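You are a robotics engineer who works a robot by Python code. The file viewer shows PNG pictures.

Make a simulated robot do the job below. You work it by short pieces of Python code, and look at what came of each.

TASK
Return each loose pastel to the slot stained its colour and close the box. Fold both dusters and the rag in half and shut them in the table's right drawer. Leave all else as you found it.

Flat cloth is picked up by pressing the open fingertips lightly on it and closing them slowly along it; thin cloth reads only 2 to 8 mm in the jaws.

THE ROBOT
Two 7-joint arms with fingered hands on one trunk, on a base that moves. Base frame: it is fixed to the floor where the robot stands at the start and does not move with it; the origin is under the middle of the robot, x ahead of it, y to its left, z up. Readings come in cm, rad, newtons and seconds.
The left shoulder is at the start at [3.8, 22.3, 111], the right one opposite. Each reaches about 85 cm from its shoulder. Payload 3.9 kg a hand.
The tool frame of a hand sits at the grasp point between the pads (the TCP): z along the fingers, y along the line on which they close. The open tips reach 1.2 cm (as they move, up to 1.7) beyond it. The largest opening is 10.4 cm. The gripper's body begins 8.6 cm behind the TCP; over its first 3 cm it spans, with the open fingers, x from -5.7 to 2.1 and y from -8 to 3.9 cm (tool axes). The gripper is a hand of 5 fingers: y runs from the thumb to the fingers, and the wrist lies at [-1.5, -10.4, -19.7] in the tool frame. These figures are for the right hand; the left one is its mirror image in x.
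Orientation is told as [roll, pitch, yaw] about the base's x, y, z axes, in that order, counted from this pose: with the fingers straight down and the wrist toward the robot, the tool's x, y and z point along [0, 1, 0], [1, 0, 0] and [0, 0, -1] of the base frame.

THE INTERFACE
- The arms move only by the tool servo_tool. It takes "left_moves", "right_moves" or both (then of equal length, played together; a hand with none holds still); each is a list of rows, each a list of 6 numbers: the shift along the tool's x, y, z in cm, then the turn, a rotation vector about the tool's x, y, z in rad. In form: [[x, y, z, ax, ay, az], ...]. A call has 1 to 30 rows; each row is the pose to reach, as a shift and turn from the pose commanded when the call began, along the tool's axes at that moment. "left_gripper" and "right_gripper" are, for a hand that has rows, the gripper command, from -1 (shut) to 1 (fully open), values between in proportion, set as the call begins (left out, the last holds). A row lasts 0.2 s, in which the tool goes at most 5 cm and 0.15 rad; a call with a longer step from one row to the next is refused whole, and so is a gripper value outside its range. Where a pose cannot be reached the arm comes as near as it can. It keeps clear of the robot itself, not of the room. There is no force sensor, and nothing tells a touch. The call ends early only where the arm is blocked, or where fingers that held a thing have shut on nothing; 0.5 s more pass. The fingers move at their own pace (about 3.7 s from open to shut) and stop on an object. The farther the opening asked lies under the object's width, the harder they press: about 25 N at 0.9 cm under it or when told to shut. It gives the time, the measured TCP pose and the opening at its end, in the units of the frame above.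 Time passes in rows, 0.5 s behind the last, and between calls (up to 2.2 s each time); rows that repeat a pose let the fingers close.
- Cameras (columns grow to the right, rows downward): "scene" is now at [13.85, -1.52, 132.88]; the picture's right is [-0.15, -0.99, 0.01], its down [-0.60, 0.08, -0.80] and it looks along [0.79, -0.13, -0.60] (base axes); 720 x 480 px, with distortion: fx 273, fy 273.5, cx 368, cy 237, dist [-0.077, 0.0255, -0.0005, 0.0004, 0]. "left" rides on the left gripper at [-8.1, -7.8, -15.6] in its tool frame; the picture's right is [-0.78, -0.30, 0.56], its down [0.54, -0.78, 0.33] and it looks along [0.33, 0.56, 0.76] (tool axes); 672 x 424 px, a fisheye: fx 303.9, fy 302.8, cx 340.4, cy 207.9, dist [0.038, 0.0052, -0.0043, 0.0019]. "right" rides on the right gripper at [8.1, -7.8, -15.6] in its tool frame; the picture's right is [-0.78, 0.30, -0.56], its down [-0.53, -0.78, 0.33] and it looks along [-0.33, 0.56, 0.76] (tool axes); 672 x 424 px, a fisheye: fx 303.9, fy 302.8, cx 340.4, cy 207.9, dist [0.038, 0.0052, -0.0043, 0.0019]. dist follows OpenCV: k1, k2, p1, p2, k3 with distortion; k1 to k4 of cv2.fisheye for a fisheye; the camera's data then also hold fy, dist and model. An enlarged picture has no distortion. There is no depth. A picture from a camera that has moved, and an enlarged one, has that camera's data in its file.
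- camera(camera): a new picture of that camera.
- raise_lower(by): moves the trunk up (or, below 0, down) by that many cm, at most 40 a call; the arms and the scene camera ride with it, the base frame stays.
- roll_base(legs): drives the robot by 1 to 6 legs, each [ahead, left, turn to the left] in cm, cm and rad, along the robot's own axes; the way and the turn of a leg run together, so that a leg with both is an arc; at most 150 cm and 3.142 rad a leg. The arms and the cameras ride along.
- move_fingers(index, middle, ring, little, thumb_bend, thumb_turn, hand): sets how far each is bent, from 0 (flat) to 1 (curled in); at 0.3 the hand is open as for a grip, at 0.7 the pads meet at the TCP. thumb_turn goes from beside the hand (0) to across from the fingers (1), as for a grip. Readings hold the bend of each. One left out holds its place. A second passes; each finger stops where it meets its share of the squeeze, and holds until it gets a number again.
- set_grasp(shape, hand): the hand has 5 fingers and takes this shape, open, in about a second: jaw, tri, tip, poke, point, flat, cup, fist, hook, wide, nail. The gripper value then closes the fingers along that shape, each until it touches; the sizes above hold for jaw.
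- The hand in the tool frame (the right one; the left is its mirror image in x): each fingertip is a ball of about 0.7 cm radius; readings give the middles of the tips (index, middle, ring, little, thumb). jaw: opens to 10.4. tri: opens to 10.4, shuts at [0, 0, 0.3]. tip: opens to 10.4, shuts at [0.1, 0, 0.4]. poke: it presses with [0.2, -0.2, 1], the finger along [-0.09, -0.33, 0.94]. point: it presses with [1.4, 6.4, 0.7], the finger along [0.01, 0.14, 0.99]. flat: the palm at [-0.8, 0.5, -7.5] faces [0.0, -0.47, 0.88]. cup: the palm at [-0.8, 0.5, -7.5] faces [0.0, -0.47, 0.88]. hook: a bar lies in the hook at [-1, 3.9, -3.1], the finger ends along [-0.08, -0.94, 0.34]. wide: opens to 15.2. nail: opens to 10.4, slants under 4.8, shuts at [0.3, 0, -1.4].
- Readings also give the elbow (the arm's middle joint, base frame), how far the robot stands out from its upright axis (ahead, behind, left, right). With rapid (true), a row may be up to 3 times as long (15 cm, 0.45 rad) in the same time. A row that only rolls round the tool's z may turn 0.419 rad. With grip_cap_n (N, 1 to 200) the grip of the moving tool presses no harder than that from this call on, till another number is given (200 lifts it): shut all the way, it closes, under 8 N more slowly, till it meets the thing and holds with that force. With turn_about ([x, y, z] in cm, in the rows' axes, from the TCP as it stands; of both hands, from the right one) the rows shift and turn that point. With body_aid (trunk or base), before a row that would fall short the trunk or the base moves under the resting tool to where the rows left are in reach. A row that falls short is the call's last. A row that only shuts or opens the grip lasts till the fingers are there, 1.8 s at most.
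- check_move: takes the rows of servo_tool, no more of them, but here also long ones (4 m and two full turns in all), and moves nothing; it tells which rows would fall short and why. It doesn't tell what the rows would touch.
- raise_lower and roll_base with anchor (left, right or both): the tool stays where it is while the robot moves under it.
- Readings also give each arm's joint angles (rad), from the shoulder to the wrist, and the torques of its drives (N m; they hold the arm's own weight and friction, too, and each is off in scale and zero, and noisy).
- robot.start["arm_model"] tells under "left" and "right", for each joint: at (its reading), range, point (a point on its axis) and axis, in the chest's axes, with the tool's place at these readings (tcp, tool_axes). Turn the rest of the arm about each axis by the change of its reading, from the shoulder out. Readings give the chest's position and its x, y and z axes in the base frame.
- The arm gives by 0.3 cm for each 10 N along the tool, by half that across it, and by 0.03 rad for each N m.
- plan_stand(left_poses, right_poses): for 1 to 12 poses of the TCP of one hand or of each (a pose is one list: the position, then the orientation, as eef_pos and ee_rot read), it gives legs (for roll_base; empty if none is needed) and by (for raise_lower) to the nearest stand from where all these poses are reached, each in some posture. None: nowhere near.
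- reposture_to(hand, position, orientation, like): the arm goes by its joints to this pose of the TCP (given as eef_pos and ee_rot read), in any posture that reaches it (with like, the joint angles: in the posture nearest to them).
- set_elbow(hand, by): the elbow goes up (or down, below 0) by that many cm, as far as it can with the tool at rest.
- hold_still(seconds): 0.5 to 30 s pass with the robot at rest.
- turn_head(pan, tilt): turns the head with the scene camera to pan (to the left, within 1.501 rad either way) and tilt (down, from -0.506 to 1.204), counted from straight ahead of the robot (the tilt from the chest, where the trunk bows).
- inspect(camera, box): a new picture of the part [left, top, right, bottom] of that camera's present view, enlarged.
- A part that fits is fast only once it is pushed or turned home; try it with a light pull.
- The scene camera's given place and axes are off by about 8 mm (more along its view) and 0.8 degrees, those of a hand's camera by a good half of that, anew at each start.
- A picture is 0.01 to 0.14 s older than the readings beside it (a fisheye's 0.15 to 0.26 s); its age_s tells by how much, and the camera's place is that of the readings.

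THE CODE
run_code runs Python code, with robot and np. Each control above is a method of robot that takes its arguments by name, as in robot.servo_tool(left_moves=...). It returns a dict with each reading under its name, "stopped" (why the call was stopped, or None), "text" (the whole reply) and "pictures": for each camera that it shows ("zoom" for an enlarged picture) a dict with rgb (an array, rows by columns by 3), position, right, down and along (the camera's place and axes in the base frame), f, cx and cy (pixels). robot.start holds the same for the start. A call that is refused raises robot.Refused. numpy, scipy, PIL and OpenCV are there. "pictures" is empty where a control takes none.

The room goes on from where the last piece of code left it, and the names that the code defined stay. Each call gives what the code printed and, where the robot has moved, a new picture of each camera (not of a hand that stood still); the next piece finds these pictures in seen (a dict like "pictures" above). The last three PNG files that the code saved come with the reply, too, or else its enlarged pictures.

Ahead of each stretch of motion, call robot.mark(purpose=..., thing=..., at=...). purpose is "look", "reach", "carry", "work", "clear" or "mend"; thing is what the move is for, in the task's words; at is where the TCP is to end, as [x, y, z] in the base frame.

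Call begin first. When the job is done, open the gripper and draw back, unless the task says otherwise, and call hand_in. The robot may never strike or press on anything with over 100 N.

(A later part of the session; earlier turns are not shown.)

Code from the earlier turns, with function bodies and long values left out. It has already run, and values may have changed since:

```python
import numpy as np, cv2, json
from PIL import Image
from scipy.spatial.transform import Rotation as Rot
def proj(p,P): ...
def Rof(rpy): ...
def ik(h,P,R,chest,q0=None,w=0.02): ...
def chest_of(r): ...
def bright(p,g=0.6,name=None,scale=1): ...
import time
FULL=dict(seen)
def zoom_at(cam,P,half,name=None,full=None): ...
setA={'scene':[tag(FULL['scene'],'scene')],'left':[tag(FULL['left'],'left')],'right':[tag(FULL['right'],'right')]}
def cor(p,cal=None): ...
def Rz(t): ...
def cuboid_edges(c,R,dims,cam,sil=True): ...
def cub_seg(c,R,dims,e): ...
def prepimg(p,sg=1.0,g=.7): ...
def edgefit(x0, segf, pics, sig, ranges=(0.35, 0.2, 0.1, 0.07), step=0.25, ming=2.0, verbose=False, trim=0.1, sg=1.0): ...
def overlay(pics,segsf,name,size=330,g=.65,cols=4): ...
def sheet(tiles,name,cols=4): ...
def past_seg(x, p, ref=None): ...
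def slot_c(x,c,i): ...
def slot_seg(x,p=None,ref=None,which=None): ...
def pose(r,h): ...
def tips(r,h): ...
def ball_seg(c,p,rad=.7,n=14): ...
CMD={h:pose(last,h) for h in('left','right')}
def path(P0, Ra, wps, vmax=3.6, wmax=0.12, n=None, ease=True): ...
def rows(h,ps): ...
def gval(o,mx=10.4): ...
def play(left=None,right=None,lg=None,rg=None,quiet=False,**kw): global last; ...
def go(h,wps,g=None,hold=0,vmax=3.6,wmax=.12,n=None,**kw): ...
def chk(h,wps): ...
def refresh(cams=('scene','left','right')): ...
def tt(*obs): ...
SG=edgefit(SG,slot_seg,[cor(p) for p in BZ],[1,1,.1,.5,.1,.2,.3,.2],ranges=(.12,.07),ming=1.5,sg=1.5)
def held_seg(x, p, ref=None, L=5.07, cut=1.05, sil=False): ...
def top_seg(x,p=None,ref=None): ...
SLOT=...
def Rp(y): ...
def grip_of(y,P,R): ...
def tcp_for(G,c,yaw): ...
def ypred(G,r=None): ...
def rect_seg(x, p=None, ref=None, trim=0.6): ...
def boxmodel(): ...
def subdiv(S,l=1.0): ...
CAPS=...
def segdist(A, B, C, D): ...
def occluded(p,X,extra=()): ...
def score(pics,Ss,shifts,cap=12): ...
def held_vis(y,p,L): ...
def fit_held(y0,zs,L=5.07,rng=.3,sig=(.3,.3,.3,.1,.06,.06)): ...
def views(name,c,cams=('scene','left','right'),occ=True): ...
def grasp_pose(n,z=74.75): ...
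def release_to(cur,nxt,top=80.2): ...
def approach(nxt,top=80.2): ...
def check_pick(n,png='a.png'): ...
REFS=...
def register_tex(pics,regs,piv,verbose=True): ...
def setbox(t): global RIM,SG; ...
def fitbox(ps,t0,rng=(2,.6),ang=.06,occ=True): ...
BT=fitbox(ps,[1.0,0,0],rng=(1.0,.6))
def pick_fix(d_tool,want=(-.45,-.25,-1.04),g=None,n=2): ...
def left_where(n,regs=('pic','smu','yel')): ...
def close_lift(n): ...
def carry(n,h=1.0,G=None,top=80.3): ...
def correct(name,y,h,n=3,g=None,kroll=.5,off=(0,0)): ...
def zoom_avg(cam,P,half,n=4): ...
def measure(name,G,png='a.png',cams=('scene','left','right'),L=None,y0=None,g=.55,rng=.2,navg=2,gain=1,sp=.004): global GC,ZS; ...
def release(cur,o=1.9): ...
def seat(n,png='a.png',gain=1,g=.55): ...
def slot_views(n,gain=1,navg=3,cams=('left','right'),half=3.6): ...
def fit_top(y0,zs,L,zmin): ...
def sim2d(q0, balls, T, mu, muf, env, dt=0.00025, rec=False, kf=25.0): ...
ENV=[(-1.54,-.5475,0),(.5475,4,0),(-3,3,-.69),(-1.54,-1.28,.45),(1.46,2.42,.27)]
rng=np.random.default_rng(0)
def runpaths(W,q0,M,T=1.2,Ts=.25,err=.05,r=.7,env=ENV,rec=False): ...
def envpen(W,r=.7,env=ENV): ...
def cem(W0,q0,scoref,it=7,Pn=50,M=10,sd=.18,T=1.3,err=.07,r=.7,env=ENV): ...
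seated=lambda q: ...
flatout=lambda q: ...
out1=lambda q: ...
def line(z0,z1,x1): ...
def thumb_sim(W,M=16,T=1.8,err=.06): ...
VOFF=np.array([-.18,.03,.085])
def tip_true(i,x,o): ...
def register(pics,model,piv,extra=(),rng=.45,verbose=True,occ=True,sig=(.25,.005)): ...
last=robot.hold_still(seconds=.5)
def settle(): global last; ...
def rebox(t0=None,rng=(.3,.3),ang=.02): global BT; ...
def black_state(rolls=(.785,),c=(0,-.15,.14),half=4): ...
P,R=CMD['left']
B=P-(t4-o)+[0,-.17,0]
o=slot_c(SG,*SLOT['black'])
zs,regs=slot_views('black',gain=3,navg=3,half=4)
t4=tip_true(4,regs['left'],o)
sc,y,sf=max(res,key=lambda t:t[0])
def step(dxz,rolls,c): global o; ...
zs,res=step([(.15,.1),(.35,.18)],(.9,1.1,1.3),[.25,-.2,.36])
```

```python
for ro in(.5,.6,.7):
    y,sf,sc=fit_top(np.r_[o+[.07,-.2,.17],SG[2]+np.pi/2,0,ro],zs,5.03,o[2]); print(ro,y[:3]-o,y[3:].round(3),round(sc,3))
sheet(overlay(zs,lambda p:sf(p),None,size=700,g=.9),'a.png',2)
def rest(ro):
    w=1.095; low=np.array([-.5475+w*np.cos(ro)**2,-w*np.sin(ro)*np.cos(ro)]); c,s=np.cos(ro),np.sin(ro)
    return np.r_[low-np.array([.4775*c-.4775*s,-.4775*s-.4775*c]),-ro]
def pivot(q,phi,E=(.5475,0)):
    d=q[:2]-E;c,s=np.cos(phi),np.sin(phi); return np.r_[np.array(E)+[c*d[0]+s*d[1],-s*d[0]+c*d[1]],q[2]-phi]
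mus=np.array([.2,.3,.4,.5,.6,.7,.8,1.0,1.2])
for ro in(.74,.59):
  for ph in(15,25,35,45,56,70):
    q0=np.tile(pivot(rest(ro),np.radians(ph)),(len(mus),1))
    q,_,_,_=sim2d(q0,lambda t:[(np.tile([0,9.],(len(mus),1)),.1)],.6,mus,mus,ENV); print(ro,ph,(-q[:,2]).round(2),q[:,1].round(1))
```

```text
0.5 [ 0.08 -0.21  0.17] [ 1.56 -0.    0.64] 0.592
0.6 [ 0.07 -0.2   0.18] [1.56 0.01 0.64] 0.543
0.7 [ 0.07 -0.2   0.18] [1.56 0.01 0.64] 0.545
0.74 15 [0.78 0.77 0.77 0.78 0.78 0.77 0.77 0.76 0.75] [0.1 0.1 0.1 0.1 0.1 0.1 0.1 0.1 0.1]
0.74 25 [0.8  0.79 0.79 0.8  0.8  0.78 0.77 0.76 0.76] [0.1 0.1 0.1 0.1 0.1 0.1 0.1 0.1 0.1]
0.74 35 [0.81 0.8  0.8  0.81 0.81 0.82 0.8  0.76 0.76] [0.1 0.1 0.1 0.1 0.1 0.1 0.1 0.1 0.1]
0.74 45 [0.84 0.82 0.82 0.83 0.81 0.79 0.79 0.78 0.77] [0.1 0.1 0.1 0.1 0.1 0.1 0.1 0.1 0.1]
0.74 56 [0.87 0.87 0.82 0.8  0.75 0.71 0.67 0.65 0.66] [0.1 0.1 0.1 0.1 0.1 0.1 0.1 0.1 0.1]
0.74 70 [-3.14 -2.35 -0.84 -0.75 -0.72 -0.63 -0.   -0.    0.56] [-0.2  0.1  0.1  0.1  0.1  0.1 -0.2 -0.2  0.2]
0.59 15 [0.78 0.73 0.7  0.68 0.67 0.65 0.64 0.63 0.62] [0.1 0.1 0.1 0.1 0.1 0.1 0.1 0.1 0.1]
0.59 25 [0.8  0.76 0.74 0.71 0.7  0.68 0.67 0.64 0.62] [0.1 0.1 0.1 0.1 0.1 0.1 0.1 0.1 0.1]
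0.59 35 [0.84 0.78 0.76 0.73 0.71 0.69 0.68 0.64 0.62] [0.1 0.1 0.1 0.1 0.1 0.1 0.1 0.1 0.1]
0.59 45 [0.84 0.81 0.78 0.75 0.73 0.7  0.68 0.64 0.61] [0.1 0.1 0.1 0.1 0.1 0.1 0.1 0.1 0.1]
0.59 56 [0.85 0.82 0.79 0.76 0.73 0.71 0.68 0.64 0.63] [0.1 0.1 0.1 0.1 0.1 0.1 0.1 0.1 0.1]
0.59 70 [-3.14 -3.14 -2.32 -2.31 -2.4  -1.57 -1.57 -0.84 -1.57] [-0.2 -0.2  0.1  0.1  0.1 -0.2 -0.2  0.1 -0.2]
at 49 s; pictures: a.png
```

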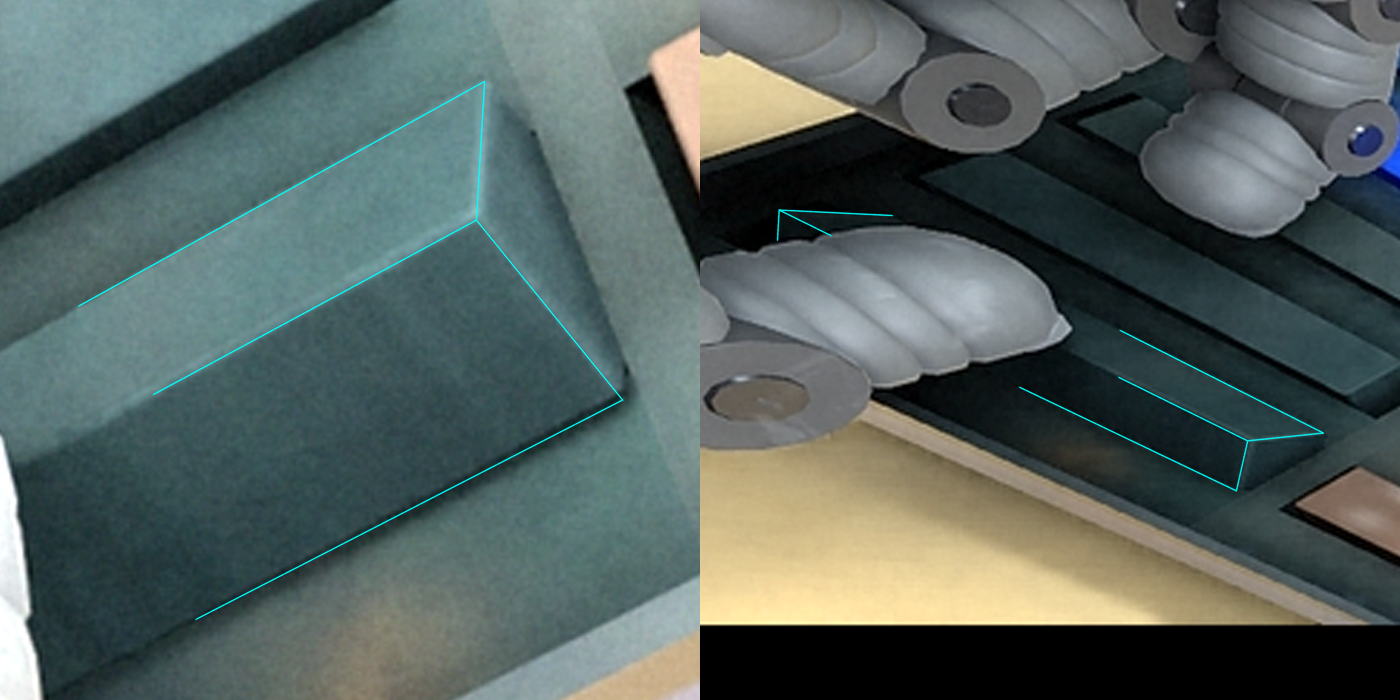

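```python
robot.mark(purpose='mend',thing='black pastel',at=(CMD['left'][0]+[-.3,0,-.5]).tolist())
BT=BT-[.15,0,0]
zs,res=step([(-.03,-.15),(-.15,-.35),(-.28,-.52)],(.3,.6),[.03,-.2,.1]); print(last['left_joint torques'])
```

```text
left at [114.85  64.99  76.64] rpy [0.004, -0.054, 0.021] err [-0.07  0.05  0.34] [0.004, -0.004, 0.001] open 1.84 elb [92.9, 92.5, 84.8] t 49.7
  n [574, 381] med [0.019, 0.022]
box 0.8 [1.891, 0.187, -0.007]
left reg [-0.3  -0.14 -0.15] [-0.005, 0.002, -0.001]
right reg [-0.04  0.    0.05] [-0.002, 0.003, 0.002]
thumb [-0.28  0.    1.23] [[-0.34, 1.68, -1.34], [-0.2, -1.81, -1.44]]
0.3 [ 0.04 -0.24  0.18] [ 1.56 -0.    0.68] 0.556
0.6 [ 0.06 -0.22  0.16] [ 1.56 -0.    0.69] 0.56
[6.68, 2.16, 1.61, 3.05, 0.05, 0.0, -0.02]
at 52 s; pictures: scene, a.png
```

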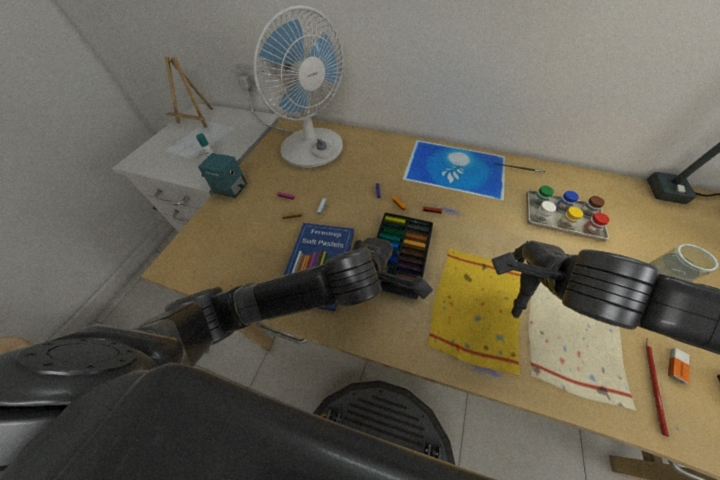

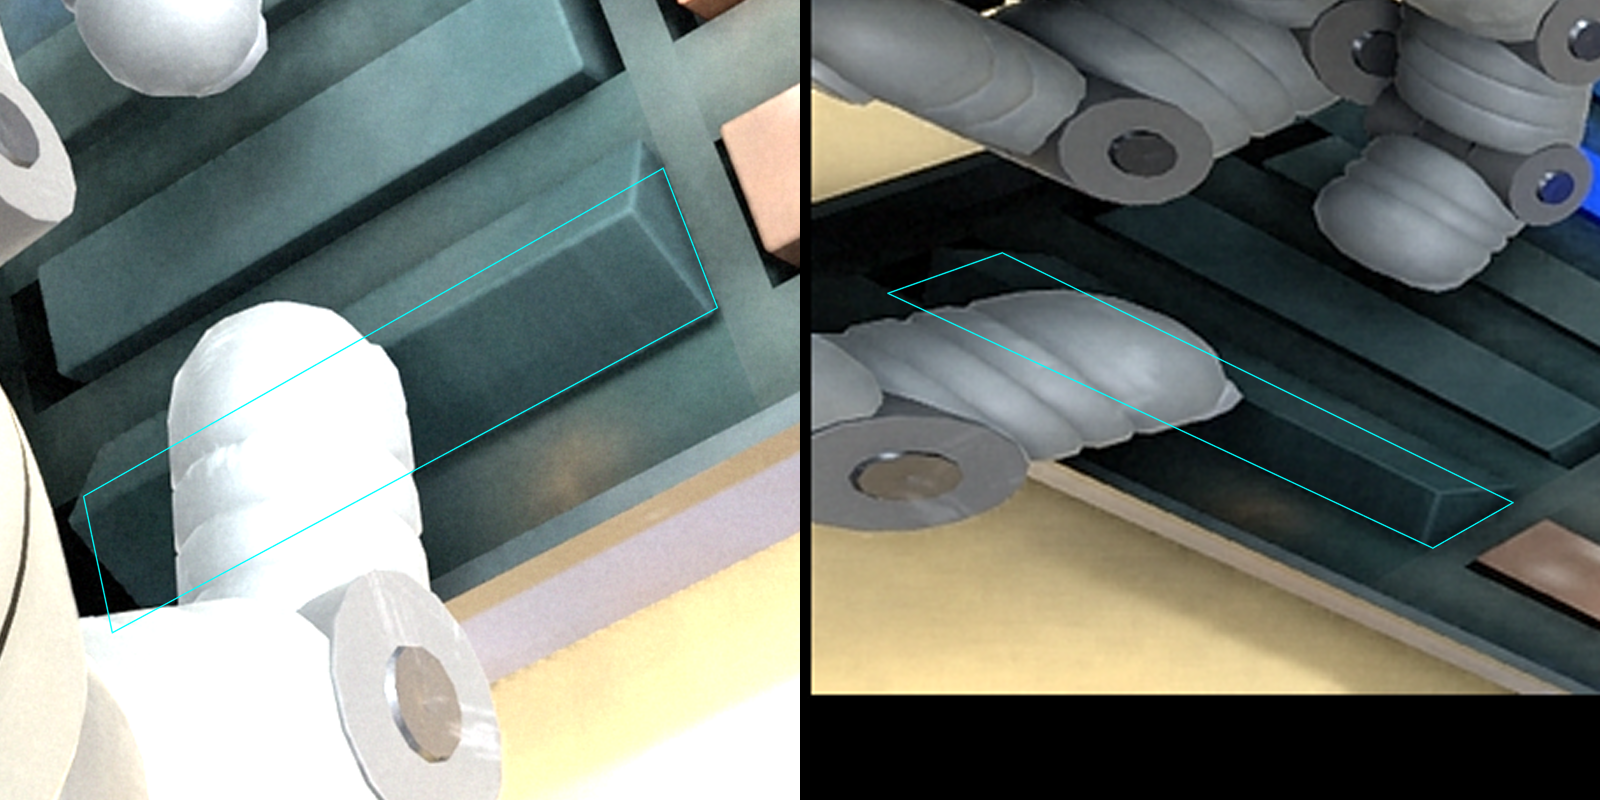

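```python
P,R=CMD['left']; play(left=[(P+[0,0,.6],R),(P+[-.6,0,1.0],R)]); settle()
rebox(BT,rng=(.2,.15),ang=.01); o=slot_c(SG,*SLOT['black'])
zs,regs=slot_views('black',gain=3,navg=3,half=4); t4=tip_true(4,regs['left'],o);ti=tip_true(0,regs['left'],o); print('thumb',t4-o,'index',ti-o)
y,sf,sc=fit_top(np.r_[o+[.07,-.2,.17],SG[2]+np.pi/2,0,.65],zs,5.03,o[2]); print(y[:3]-o,y[3:].round(3),round(sc,3))
zi=[]
for k in('left','right'):
    z=zoom_avg(k,ti+[-.3,0,-.3],1.6,2); x=regs[k]; Rm=Rot.from_rotvec(x[3:]).as_matrix(); q=cor(z); q['position']=Rm.T@(q['position']-o-x[:3])+o
    for a in('right','down','along'): q[a]=Rm.T@q[a]
    zi.append(q); print(proj(q,ti),q['f'])
Image.fromarray(np.hstack([bright(q,.5) for q in zi])).save('a.png')
```

```text
left at [114.17  65.01  77.36] rpy [0.004, -0.052, 0.021] err [-0.15  0.07  0.06] [0.004, -0.002, 0.001] open 1.9 elb [92.9, 92.4, 84.7] t 52.7
  n [572, 401] med [0.018, 0.018]
box 0.8 [1.878, 0.191, -0.007]
left reg [-0.29 -0.13 -0.17] [-0.005, 0.001, -0.001]
right reg [-0.03 -0.    0.04] [-0.002, 0.003, 0.002]
thumb [-0.8   0.    1.92] index [ 2.55 -0.    1.97]
[ 0.04 -0.2   0.17] [1.56 0.01 0.71] 0.557
[[308.54 320.7 ]] 2506.8
[[201.62 609.13]] 389.9
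at 53 s; pictures: scene, left, a.png
```

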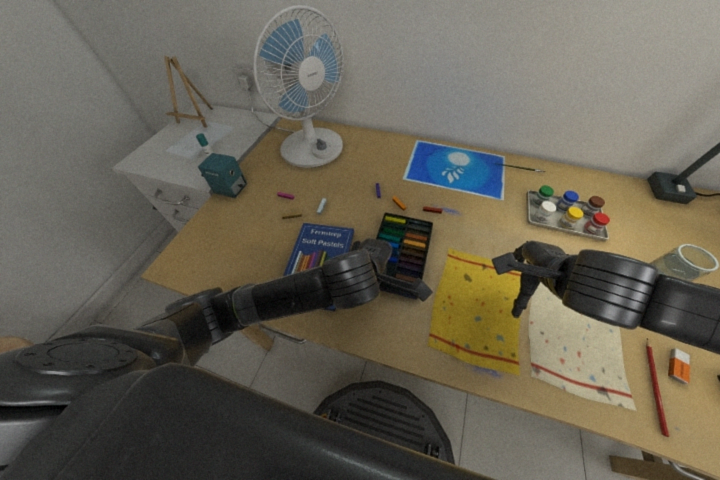

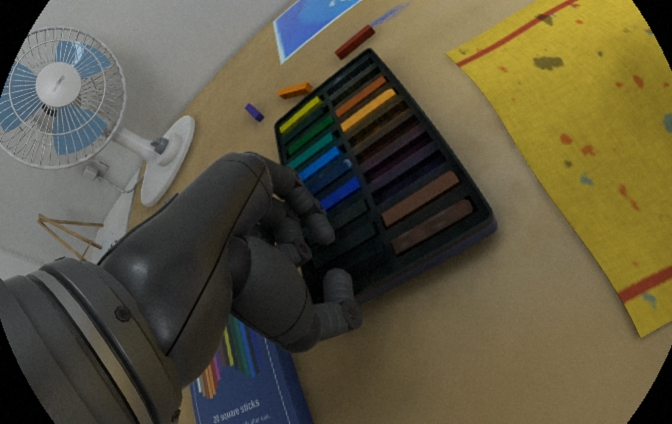

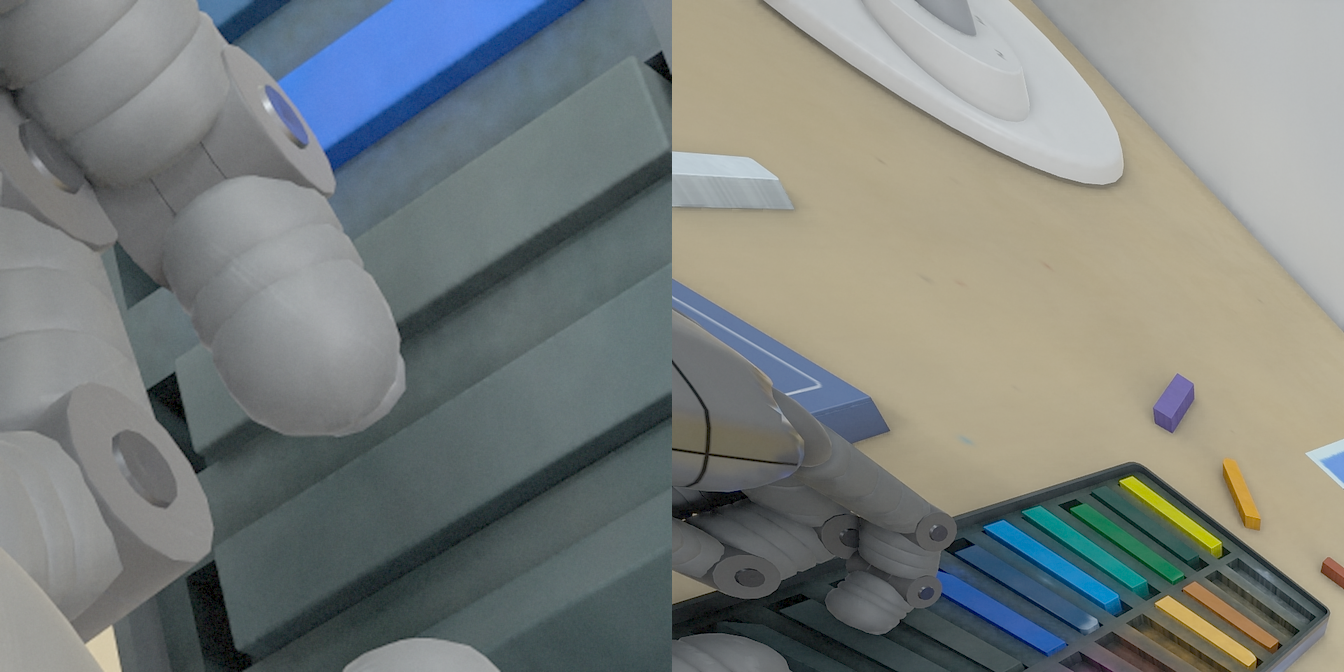

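```python
import inspect as _ins
def runshape(W,q0,M,shape,T=1.5,err=.05,mur=(.6,1.1),mufr=(.5,1.2),seed=None):
    g=np.random.default_rng(seed) if seed is not None else rng
    W=np.array(W,float);Pn,K,_=W.shape;N=Pn*M; Wn=np.repeat(W,M,0)+np.tile(g.normal(0,err,(M,1,2)),(Pn,1,1))
    mu=np.tile(np.linspace(*mur,M),Pn);muf=np.tile(g.uniform(*mufr,M),Pn); a=np.tile(g.uniform(0,1,M),Pn)[:,None]; sh=shape(a)
    def balls(t):
        u=min(t/T,1-1e-9)*(K-1);i=int(u);c=Wn[:,i]+(u-i)*(Wn[:,i+1]-Wn[:,i]);return [(c+d,r) for d,r in sh]
    q,bx,fm,_=sim2d(np.tile(q0,(N,1)).astype(float),balls,T+.25,mu,muf,ENV,kf=14.)
    return q.reshape(Pn,M,3),bx.reshape(Pn,M),fm.reshape(Pn,M)
def idx_shape(a):
    n=(1-a)*np.array([-.55,-.48])+a*np.array([-.33,-.70]); return [(0*n,.66),(n,.07),(n+[.2,.03],.1)]
pad_shape=lambda a:[(np.zeros((len(a),2)),.7)]
def cem2(W0,q0,scoref,shape,it=10,Pn=48,M=10,sd=.13,r=.68,**k):
    mean=np.array(W0,float);S=np.full(mean.shape,sd);S[0]=.03;S[-1]=.1
    for j in range(it):
        W=mean+S*rng.normal(size=(Pn,)+mean.shape);W[0]=mean
        q,bx,fm=runshape(W,q0,M,shape,**k); s=scoref(q)
        sc=s.mean(1)-.4*abs(bx).mean(1)-.015*fm.mean(1)-4*envpen(W,r)-.15*np.abs(np.diff(W[:,:-1],2,axis=1)).mean((1,2))
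        el=np.argsort(-sc)[:Pn//6]; print(np.round([sc[0],s[0].mean()],2),end=''); mean=W[el].mean(0);S=.6*S+.4*W[el].std(0)+.005
    print('\n',mean.round(2).tolist()); q,bx,fm=runshape([mean],q0,20,shape,**k); print(q[0,:,0].round(1),q[0,:,1].round(1),bx[0].round(1),fm[0].round(0),sep='\n'); return mean
q0=rest(.71); t0=time.time()
W3=cem2([(1.5,1.2),(1.35,.93),(1.1,1.0),(.85,1.2),(.55,1.3),(.3,1.3),(.05,1.3),(.6,2.0)],q0,lambda q:1.2*seated(q)+flatout(q)+.3*(q[...,0]<-.6),idx_shape); print(time.time()-t0)
```

```text
[-0.35  0.  ][-0.12  0.  ][-0.05  0.  ][-0.03  0.  ][-0.03  0.  ][-0.03  0.  ][-0.01  0.  ][-0.01  0.  ][-0.01  0.  ][-0.01  0.  ]
 [[1.52, 1.16], [1.34, 1.13], [1.11, 1.2], [0.89, 1.32], [0.7, 1.45], [0.5, 1.55], [0.3, 1.61], [0.48, 1.92]]
[0. 0. 0. 0. 0. 0. 0. 0. 0. 0. 0. 0. 0. 0. 0. 0. 0. 0. 0. 0.]
[0.1 0.1 0.1 0.1 0.1 0.1 0.1 0.1 0.1 0.1 0.1 0.1 0.1 0.1 0.1 0.1 0.1 0.1 0.1 0.1]
[0. 0. 0. 0. 0. 0. 0. 0. 0. 0. 0. 0. 0. 0. 0. 0. 0. 0. 0. 0.]
[0. 0. 0. 0. 0. 0. 0. 0. 0. 0. 0. 0. 0. 0. 1. 0. 0. 0. 0. 0.]
54.4267475605011
at 53 s; pictures: none, as the robot has not moved
```

```python
t0=time.time()
W4=cem2([(-.8,1.5),(-.35,1.3),(.05,1.42),(.4,1.48),(.75,1.55),(1.1,1.6),(1.5,1.55),(1.9,1.55),(2.0,2.4)],q0,out1,pad_shape,r=.7,mufr=(.9,1.5),it=10,T=1.8); print(time.time()-t0)
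```

```text
[0.96 1.  ][0.95 1.  ][0.94 1.  ][0.95 1.  ][0.95 1.  ][0.96 1.  ][0.96 1.  ][0.95 1.  ][0.96 1.  ][0.96 1.  ]
 [[-0.82, 1.41], [-0.44, 1.28], [-0.05, 1.35], [0.26, 1.48], [0.65, 1.54], [1.07, 1.59], [1.6, 1.57], [2.0, 1.55], [1.97, 2.42]]
[1.1 1.1 1.1 1.1 1.1 1.1 1.1 1.1 1.1 1.1 1.1 1.1 1.1 1.1 1.1 1.1 1.1 1.1 1.1 1.1]
[0.6 0.6 0.6 0.6 0.6 0.6 0.6 0.6 0.6 0.6 0.6 0.6 0.6 0.6 0.6 0.6 0.6 0.6 0.6 0.6]
[0. 0. 0. 0. 0. 0. 0. 0. 0. 0. 0. 0. 0. 0. 0. 0. 0. 0. 0. 0.]
[3. 2. 1. 2. 1. 2. 1. 3. 1. 3. 3. 2. 2. 2. 2. 3. 3. 1. 2. 2.]
52.228554248809814
at 53 s; pictures: none, as the robot has not moved
```

```python
Wp=np.array([(-.8,1.4),(-.44,1.25),(-.05,1.33),(.27,1.45),(.65,1.5),(1.07,1.55),(1.6,1.53),(2.0,1.53),(2.0,2.4)])
def th_shape(a):
    n=(1-a)*np.array([-.6,-.6])+a*np.array([-.35,-.8]); return [(0*n,.7),(n,.08)]
for nm,sh in(('pad',pad_shape),('pad+nail',th_shape)):
  for mf in(.5,.7,1.0):
    q,bx,fm=runshape([Wp+[0,d] for d in(-.2,-.1,0,.1)],q0,10,sh,T=1.8,err=.02,mufr=(mf,mf+.05)); print(nm,mf,out1(q).mean(1),abs(bx).max(1),fm.max(1).round(0))
P,R=CMD['left']; R=Rof([0,0,.02])
robot.mark(purpose='mend',thing='black pastel',at=(P+[1.7,0,2.4]).tolist())
r=go('left',[(P+[0.3,0,2.0],R),(P+[1.7,-.1,2.4],R)],g=gval(5.8),n=7); settle(); print(last['left_fingertips'],last['left_opening'])
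zs,regs=slot_views('black',gain=1.5,navg=1,half=5); t4=tip_true(4,regs['left'],o);ti=tip_true(0,regs['left'],o); print('thumb',t4-o,'index',ti-o)
def regd(z,x):
    Rm=Rot.from_rotvec(x[3:]).as_matrix(); q=cor(z); q['position']=Rm.T@(q['position']-o-x[:3])+o
    for a in('right','down','along'): q[a]=Rm.T@q[a]
    return q
zi=[regd(zoom_at(k,t4,3),regs[k]) for k in('left','right')]
sheet(overlay(zi,lambda p:ball_seg(t4,p)+[(t4+d,t4+d*1.01) for d in 2*np.r_[np.eye(3),-np.eye(3)]],None,size=700,g=.5),'a.png',2)
```

```text
pad 0.5 [1.  1.  0.5 0. ] [0. 0. 0. 0.] [5. 4. 3. 2.]
pad 0.7 [1. 1. 1. 1.] [0. 0. 0. 0.] [5. 4. 3. 2.]
pad 1.0 [1. 1. 1. 1.] [0. 0. 0. 0.] [5. 4. 3. 2.]
pad+nail 0.5 [0.32 0.32 0.42 0.7 ] [1.01 1.01 0.53 0.  ] [7. 6. 6. 4.]
pad+nail 0.7 [0.22 1.02 0.8  0.9 ] [0.96 1.   0.97 0.  ] [7. 6. 5. 4.]
pad+nail 1.0 [0.54 0.72 1.   1.  ] [1.65 1.65 0.   0.  ] [7. 6. 5. 4.]
left at [115.93  64.88  79.78] rpy [0.0, -0.004, 0.019] err [-0.09  0.04  0.08] [0.0, -0.004, -0.001] open 5.78 elb [95.6, 91.4, 85.7] t 54.8
[[0.05, 3.68, -0.6], [0.76, -0.3, -4.74], [2.5, -0.67, -5.57], [3.58, -0.91, -6.2], [-0.02, -3.7, -0.71]] 5.78
left reg [-0.25 -0.15 -0.12] [-0.005, 0.001, -0.001]
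right reg [-0.02  0.    0.01] [-0.002, 0.003, 0.001]
thumb [-1.07  0.12  3.6 ] index [6.3  0.36 3.53]
at 55 s; pictures: scene, left, a.png
```

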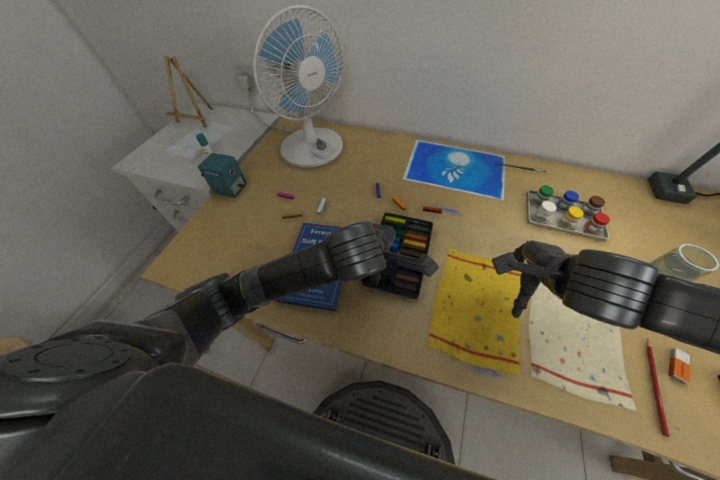

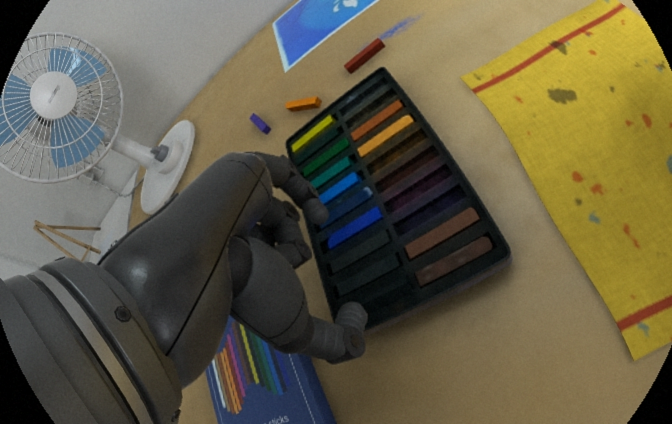

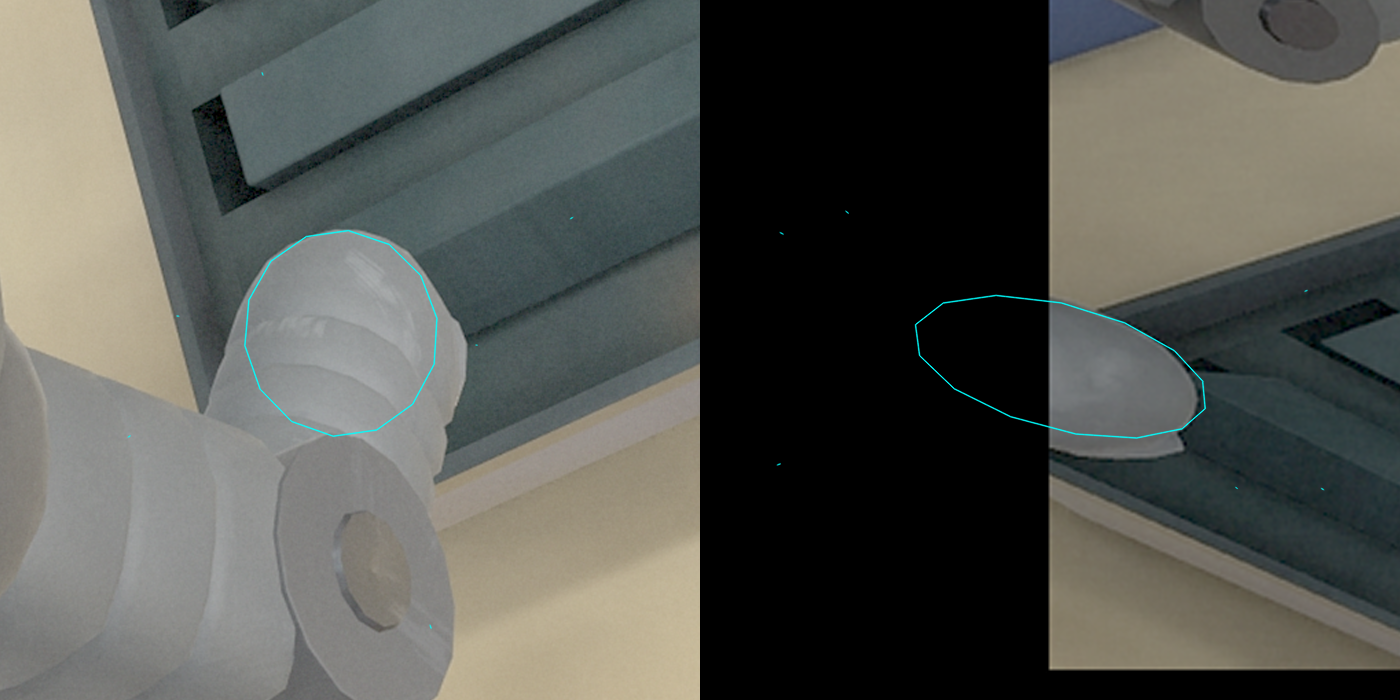

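```python
yawE=SG[2]-np.pi/2; RE=Rof([0,0,yawE]); ft=np.array(last['left_fingertips'])
thumb_want=o+Rz(SG[2])@np.array([0,3.2,1.15])
PE=thumb_want-RE@(ft[4]+VOFF)-[.1,.1,.15]
RT=Rot.from_rotvec([0,-.71,0]).as_matrix()@RE
print(PE)
print(chk('left',[(PE+[0,0,1.6],RE),(PE,RE)]))
print(chk('left',[(PE+[0,0,1.6],RE),(PE+[0,0,1],RT)]))
ch=chest_of(last); q=last['left_joint angles']
for a in np.linspace(0,1,5):
    q,e,el=ik('left',PE,Rof([0,0,yawE*a]),ch,q); print(q,e,el)
for a in np.linspace(0,1,4):
    q,e,el=ik('left',PE,Rot.from_rotvec([0,-.71*a,0]).as_matrix()@RE,ch,q); print(q,e,el)
```

```text
[113.67  64.09  77.29]
every row is in reach
left fingertips at the last pose, as now bent (base frame): [[113.6, 60.5, 77.9], [114.4, 64.4, 82.0], [116.1, 64.8, 82.8], [117.2, 65.0, 83.5], [113.6, 67.8, 78.0]]
Traceback (most recent call last):
  File "code65", line 8, in <module>
    print(chk('left',[(PE+[0,0,1.6],RE),(PE+[0,0,1],RT)]))
          ~~~^^^^^^^^^^^^^^^^^^^^^^^^^^^^^^^^^^^^^^^^^^^^
  File "code17", line 43, in chk
    return robot.check_move(**{h+'_moves':rows(h,ps)})['text']
           ~~~~~~~~~~~~~~~~^^^^^^^^^^^^^^^^^^^^^^^^^^^
Refused: the rows must be a list of 1 to 30 entries
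at 55 s; pictures: scene
```

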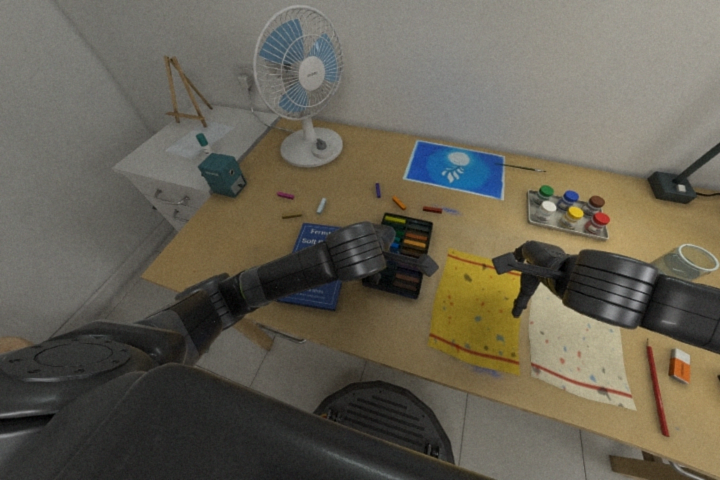

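```python
def chk(h,wps,n=None):
    ps=path(*CMD[h],[(np.array(P,float),Rof([0,0,R]) if np.isscalar(R) else R) for P,R in wps],n=n or 4*len(wps)+4)
    return robot.check_move(**{h+'_moves':rows(h,ps)})['text']
print(chk('left',[(PE+[0,0,1.6],RE),(PE+[0,0,1],RT)]))
ch=chest_of(last); q=last['left_joint angles']
for a in np.linspace(0,1,5):
    q,e,el=ik('left',PE,Rof([0,0,yawE*a]),ch,q); print(q,e,el)
for a in np.linspace(0,1,4):
    q,e,el=ik('left',PE,Rot.from_rotvec([0,-.71*a,0]).as_matrix()@RE,ch,q); print(q,e,el)
```

```text
every row is in reach
left fingertips at the last pose, as now bent (base frame): [[113.2, 60.5, 78.8], [111.1, 64.4, 82.4], [111.9, 64.8, 84.1], [112.3, 65.0, 85.4], [113.1, 67.8, 78.9]]
[ 0.55  0.49 -0.95  2.28  0.11 -1.77  1.06] 0.0 [93.72 91.62 84.75]
[ 0.58  0.64 -0.93  2.29  0.37 -1.48  0.77] 0.0 [93.51 96.   87.45]
[ 0.65  0.75 -0.92  2.22  0.69 -1.23  0.38] 0.0 [93.92 98.83 90.21]
[ 0.72  0.78 -0.93  2.11  1.05 -1.14 -0.12] 0.0 [95.07 99.52 91.81]
[ 0.79  0.73 -0.93  1.96  1.36 -1.23 -0.62] 0.0 [97.02 98.31 92.17]
[ 0.79  0.73 -0.93  1.96  1.36 -1.23 -0.62] 0.0 [97.02 98.31 92.17]
[ 0.7   0.79 -0.92  2.13  1.11 -1.11 -0.6 ] 0.0 [94.61 99.85 91.82]
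[ 0.58  0.83 -0.92  2.25  0.81 -0.99 -0.59] 0.0 [ 91.72 100.86  90.97]
[ 0.41  0.85 -0.9   2.32  0.47 -0.86 -0.59] 0.0 [ 88.12 101.25  89.6 ]
at 55 s; pictures: scene
```

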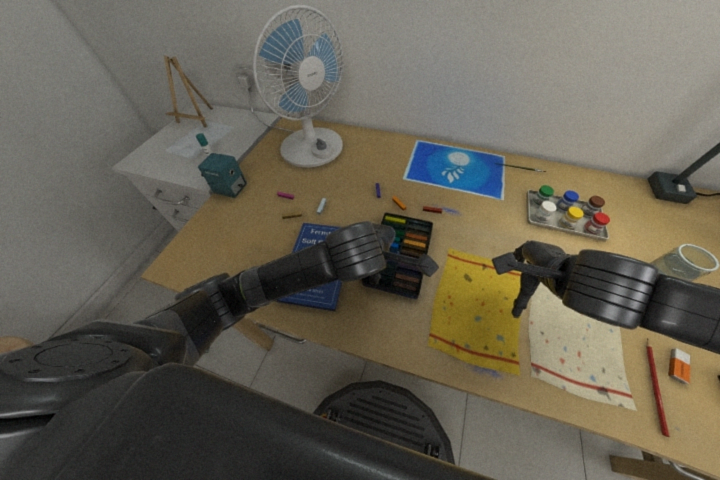

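```python
CAPS0=list(CAPS)
def setcaps():
    global CAPS
    ft=np.array(last['left_fingertips'])+VOFF; t,i=ft[4],ft[0]; w=max(0,(last['left_opening']-.5)/5)
    td=t+[0,-2.3+.4*w,-.65-.7*w]; idp=i+[-.15,1.15-.2*w,-1.0-.3*w]
    CAPS=[(t,td,.95),(td,(0,-4.2-.9*w,-5.),1.15),((0,-4.2-.9*w,-5.),(0,-3,-9.),1.9),(i,idp,.85),(idp,(-.8,3.3+w,-4.5),1.0),((-.8,3.3+w,-4.5),(-1,2.5,-8.5),1.2)]+CAPS0[6:]
robot.mark(purpose='mend',thing='black pastel',at=PE.tolist())
ps=path(*CMD['left'],[(PE+[0,0,1.0],RE)],wmax=.14); r=play(left=ps); settle(); setcaps()
zs,regs=slot_views('black',gain=2,navg=3,half=5,cams=('left','right','scene')); t4=tip_true(4,regs['left'],o);ti=tip_true(0,regs['left'],o); print('thumb',t4-o,'index',ti-o)
y,sf,sc=fit_top(np.r_[o+[.04,-.2,.17],SG[2]+np.pi/2,0,.7],zs,5.03,o[2]); print(y[:3]-o,y[3:].round(3),round(sc,3))
sheet(overlay(zs,lambda p:ball_seg(t4,p)+ball_seg(ti,p)+sf(p),None,size=560,g=.7),'a.png',3)
```

```text
left at [113.59  64.17  78.34] rpy [0.0, 0.002, -1.573] err [-0.08  0.08  0.05] [0.002, -0.0, -0.003] open 5.78 elb [97.5, 98.7, 92.9] t 58.9
left reg [-0.51  0.58  0.16] [-0.007, 0.014, -0.005]
right reg [-0.02  0.    0.04] [-0.0, 0.004, 0.001]
scene reg [-0.11  0.01  0.2 ] [-0.003, 0.01, -0.002]
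thumb [0.28 2.6  1.92] index [ 0.39 -4.78  1.74]
[ 0.05 -0.29  0.15] [1.56 0.01 0.71] 0.376
at 59 s; pictures: scene, left, a.png
```

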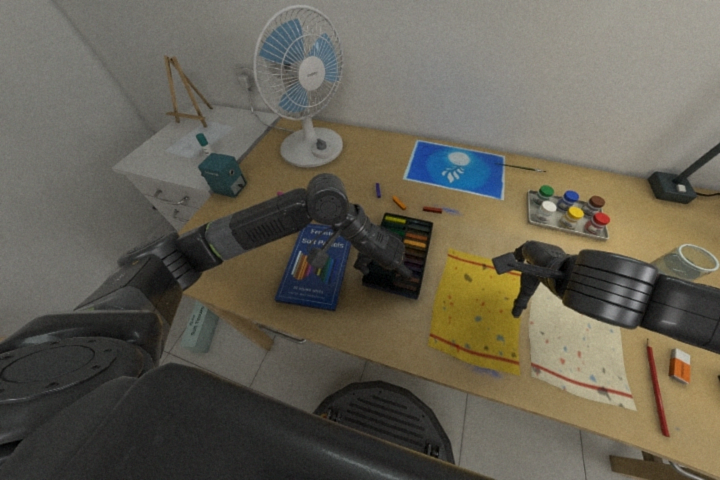

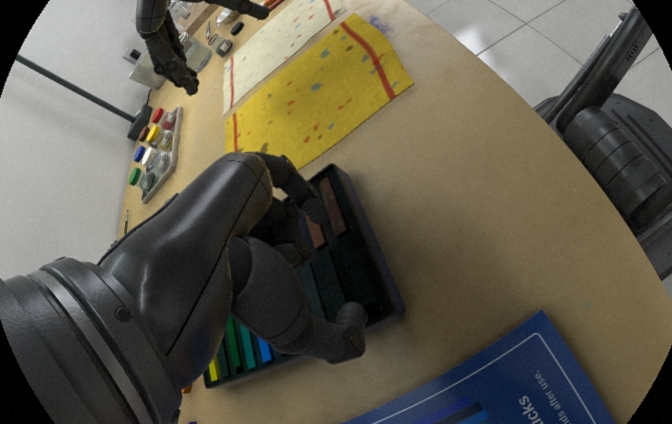

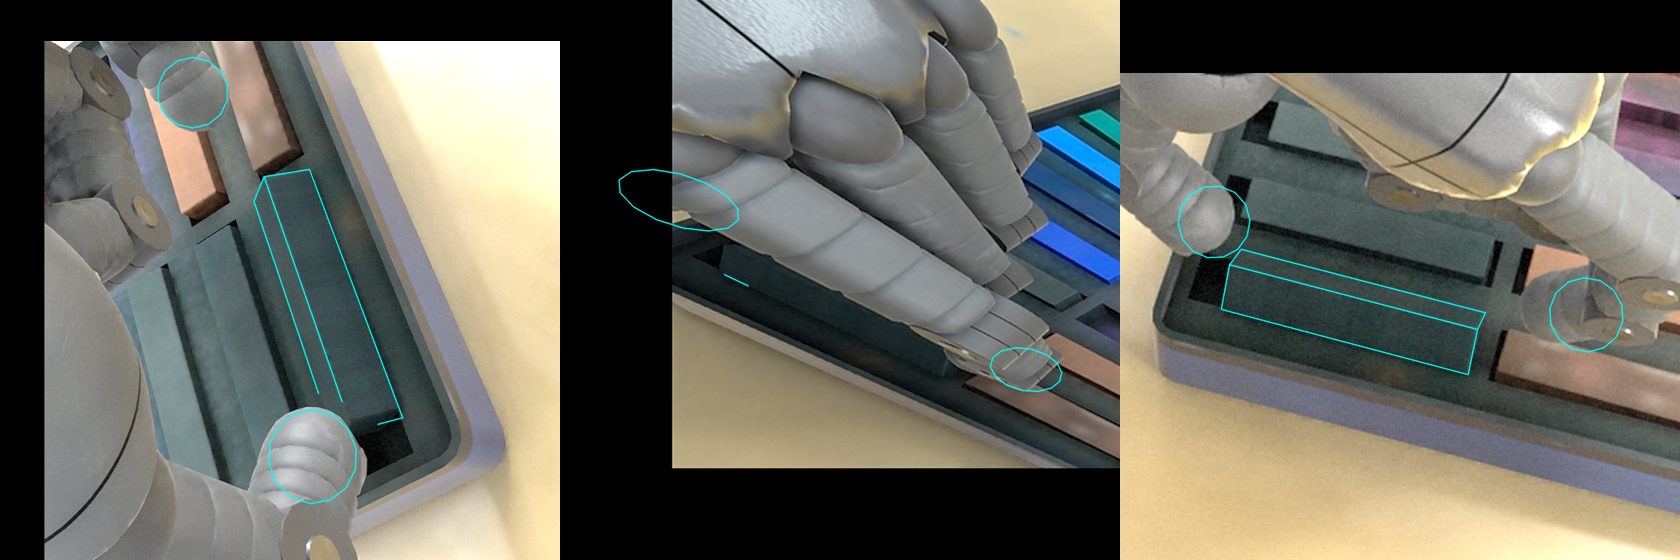

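```python
def texviews(k,regs,piv,verbose=True):
    cen={'pic':[((155,50,75),10)],'smu':[((140,51,75),3)],'yel':[((121,43,75),7),((109,43,75),7)],'lid':[((121,81,77),6),((111,79,77),6)],'whi':[((114,23,75),10)],'dot':[((128.5,73.5,75),2)]}
    pl=[FULL[k]];H,W=FULL[k]['rgb'].shape[:2]
    for n in regs:
        for c,h in cen[n]:
            uv=proj(FULL[k],c)[0]
            if -10<uv[0]<W+10 and -15<uv[1]<H+15 and (np.array(c)-FULL[k]['position'])@FULL[k]['along']>0:
                try: pl.append(zoom_at(k,c,h))
                except Exception as e: pass
    ap,x=register_tex(pl,regs,piv,verbose); return ap,x,pl
REFS['lid']=setA['scene']
apl,xl,pl=texviews('left',['yel','lid','whi'],o)
aps,xs,_=texviews('scene',['yel','lid','pic'],o)
apr,xr,_=texviews('right',['yel','smu','pic'],o)
t4=tip_true(4,xl,o);ti=tip_true(0,xl,o); print('thumb',t4-o,'index',ti-o)
zs=[ap(zoom_avg(k,o,5,3)) for ap,k in((apl,'left'),(aps,'scene'))]
for p in zs: p['rgb']=np.clip(p['rgb']*2,0,255)
y,sf,sc=fit_top(np.r_[o+[.04,-.2,.17],SG[2]+np.pi/2,0,.7],zs,5.03,o[2]); print(y[:3]-o,y[3:].round(3),round(sc,3))
sheet(overlay(zs,lambda p:ball_seg(t4,p)+ball_seg(ti,p)+sf(p)+slot_seg(SG,which=[(1,9),(1,8),(-1,9)]),None,size=800,g=.7),'a.png',2)
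```

```text
yel 33 [-0.45  0.73]; lid 4 [-0.4   0.26]; whi 7 [-0.42  1.  ]; texreg [-0.39  0.31 -0.17] [0.0035, -0.001, 0.0008] med 0.021
yel 43 [-0.01 -0.  ]; lid 28 [-0.01 -0.02]; pic 31 [-0.03  0.01]; texreg [-0.   -0.01 -0.02] [0.0008, -0.0001, 0.0004] med 0.009
yel 49 [-0.01  0.01]; smu 5 [-0.02  0.03]; pic 25 [-0.07 -0.  ]; texreg [-0.    0.01 -0.02] [-0.0, 0.0003, -0.0] med 0.008
thumb [0.2  2.89 2.22] index [ 0.26 -4.49  2.12]
[ 0.1  -0.24  0.13] [1.57 0.   0.7 ] 0.397
at 59 s; pictures: a.png
```

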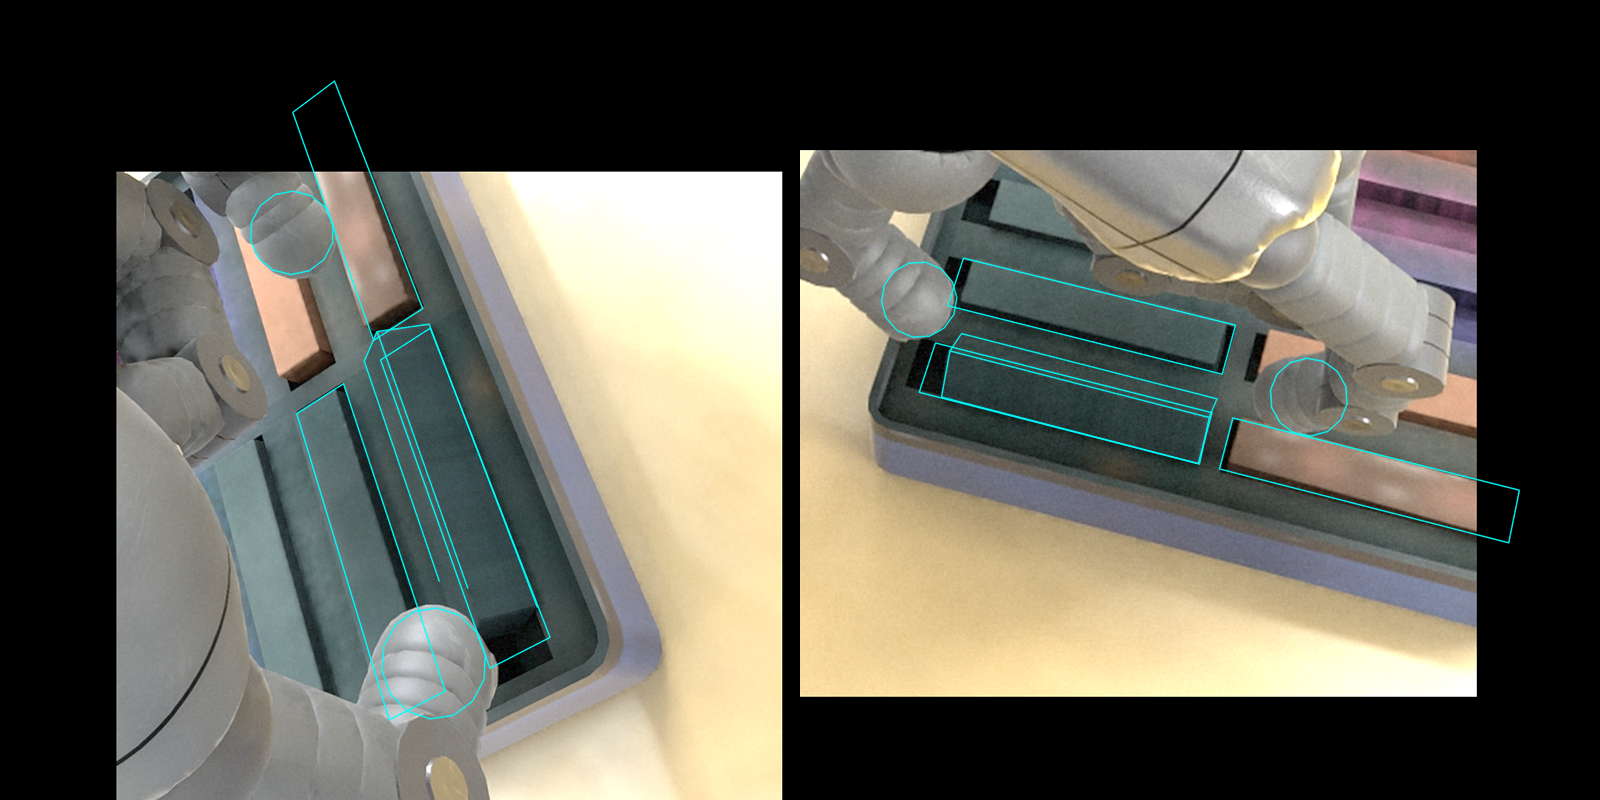

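```python
P,R=CMD['left']; P1=P+[-.2,.22,-1.04]
r=play(left=[(P+[-.2,.22,-.4],R),(P1+[0,0,.15],R),(P1,R)])
r=play(left=[(P1+[0,.06,-.06],R),(P1+[0,.12,-.12],R),(P1+[0,.15,-.17],R),(P1+[0,.15,-.17],R)],lg=-1,grip_cap_n=5); settle(); setcaps()
print(last['left_opening'],last['left_fingertips'][::4],last['left_joint torques'])
def both_views(c,half=5,gain=2,navg=2):
    global apl,xl,aps,xs
    refresh(); apl,xl,pl=texviews('left',['yel','lid','whi'],o,False); aps,xs,_=texviews('scene',['yel','lid','pic'],o,False)
    zs=[ap(zoom_avg(k,c,half,navg)) for ap,k in((apl,'left'),(aps,'scene'))]
    for p in zs: p['rgb']=np.clip(p['rgb']*gain,0,255)
    print('left reg',xl[:3],'thumb',tip_true(4,xl,o)-o,'index',tip_true(0,xl,o)-o); return zs
zs=both_views(o+[0,0,.5])
sheet(overlay(zs,lambda p:slot_seg(SG,which=[(1,9),(1,8)]),None,size=800,g=.7),'a.png',2)
```

```text
left at [113.36  64.4   77.3 ] rpy [0.0, 0.003, -1.571] err [-0.11  0.09  0.05] [0.003, 0.0, -0.001] open 5.78 elb [96.9, 98.9, 92.7] t 60.3
left at [113.42  64.52  77.14] rpy [0.0, 0.003, -1.571] err [-0.05  0.06  0.06] [0.003, 0.0, -0.001] open 0.0 elb [96.9, 99.0, 92.6] t 63.9
0.0 [[-0.45, 0.4, -1.38], [-0.34, -0.75, -1.56]] [11.48, 3.49, 5.42, 3.8, 0.41, 0.68, 0.03]
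left reg [-0.39  0.33 -0.22] thumb [-0.28  0.26  1.92] index [-0.39 -0.89  1.74]
at 64 s; pictures: scene, left, a.png
```

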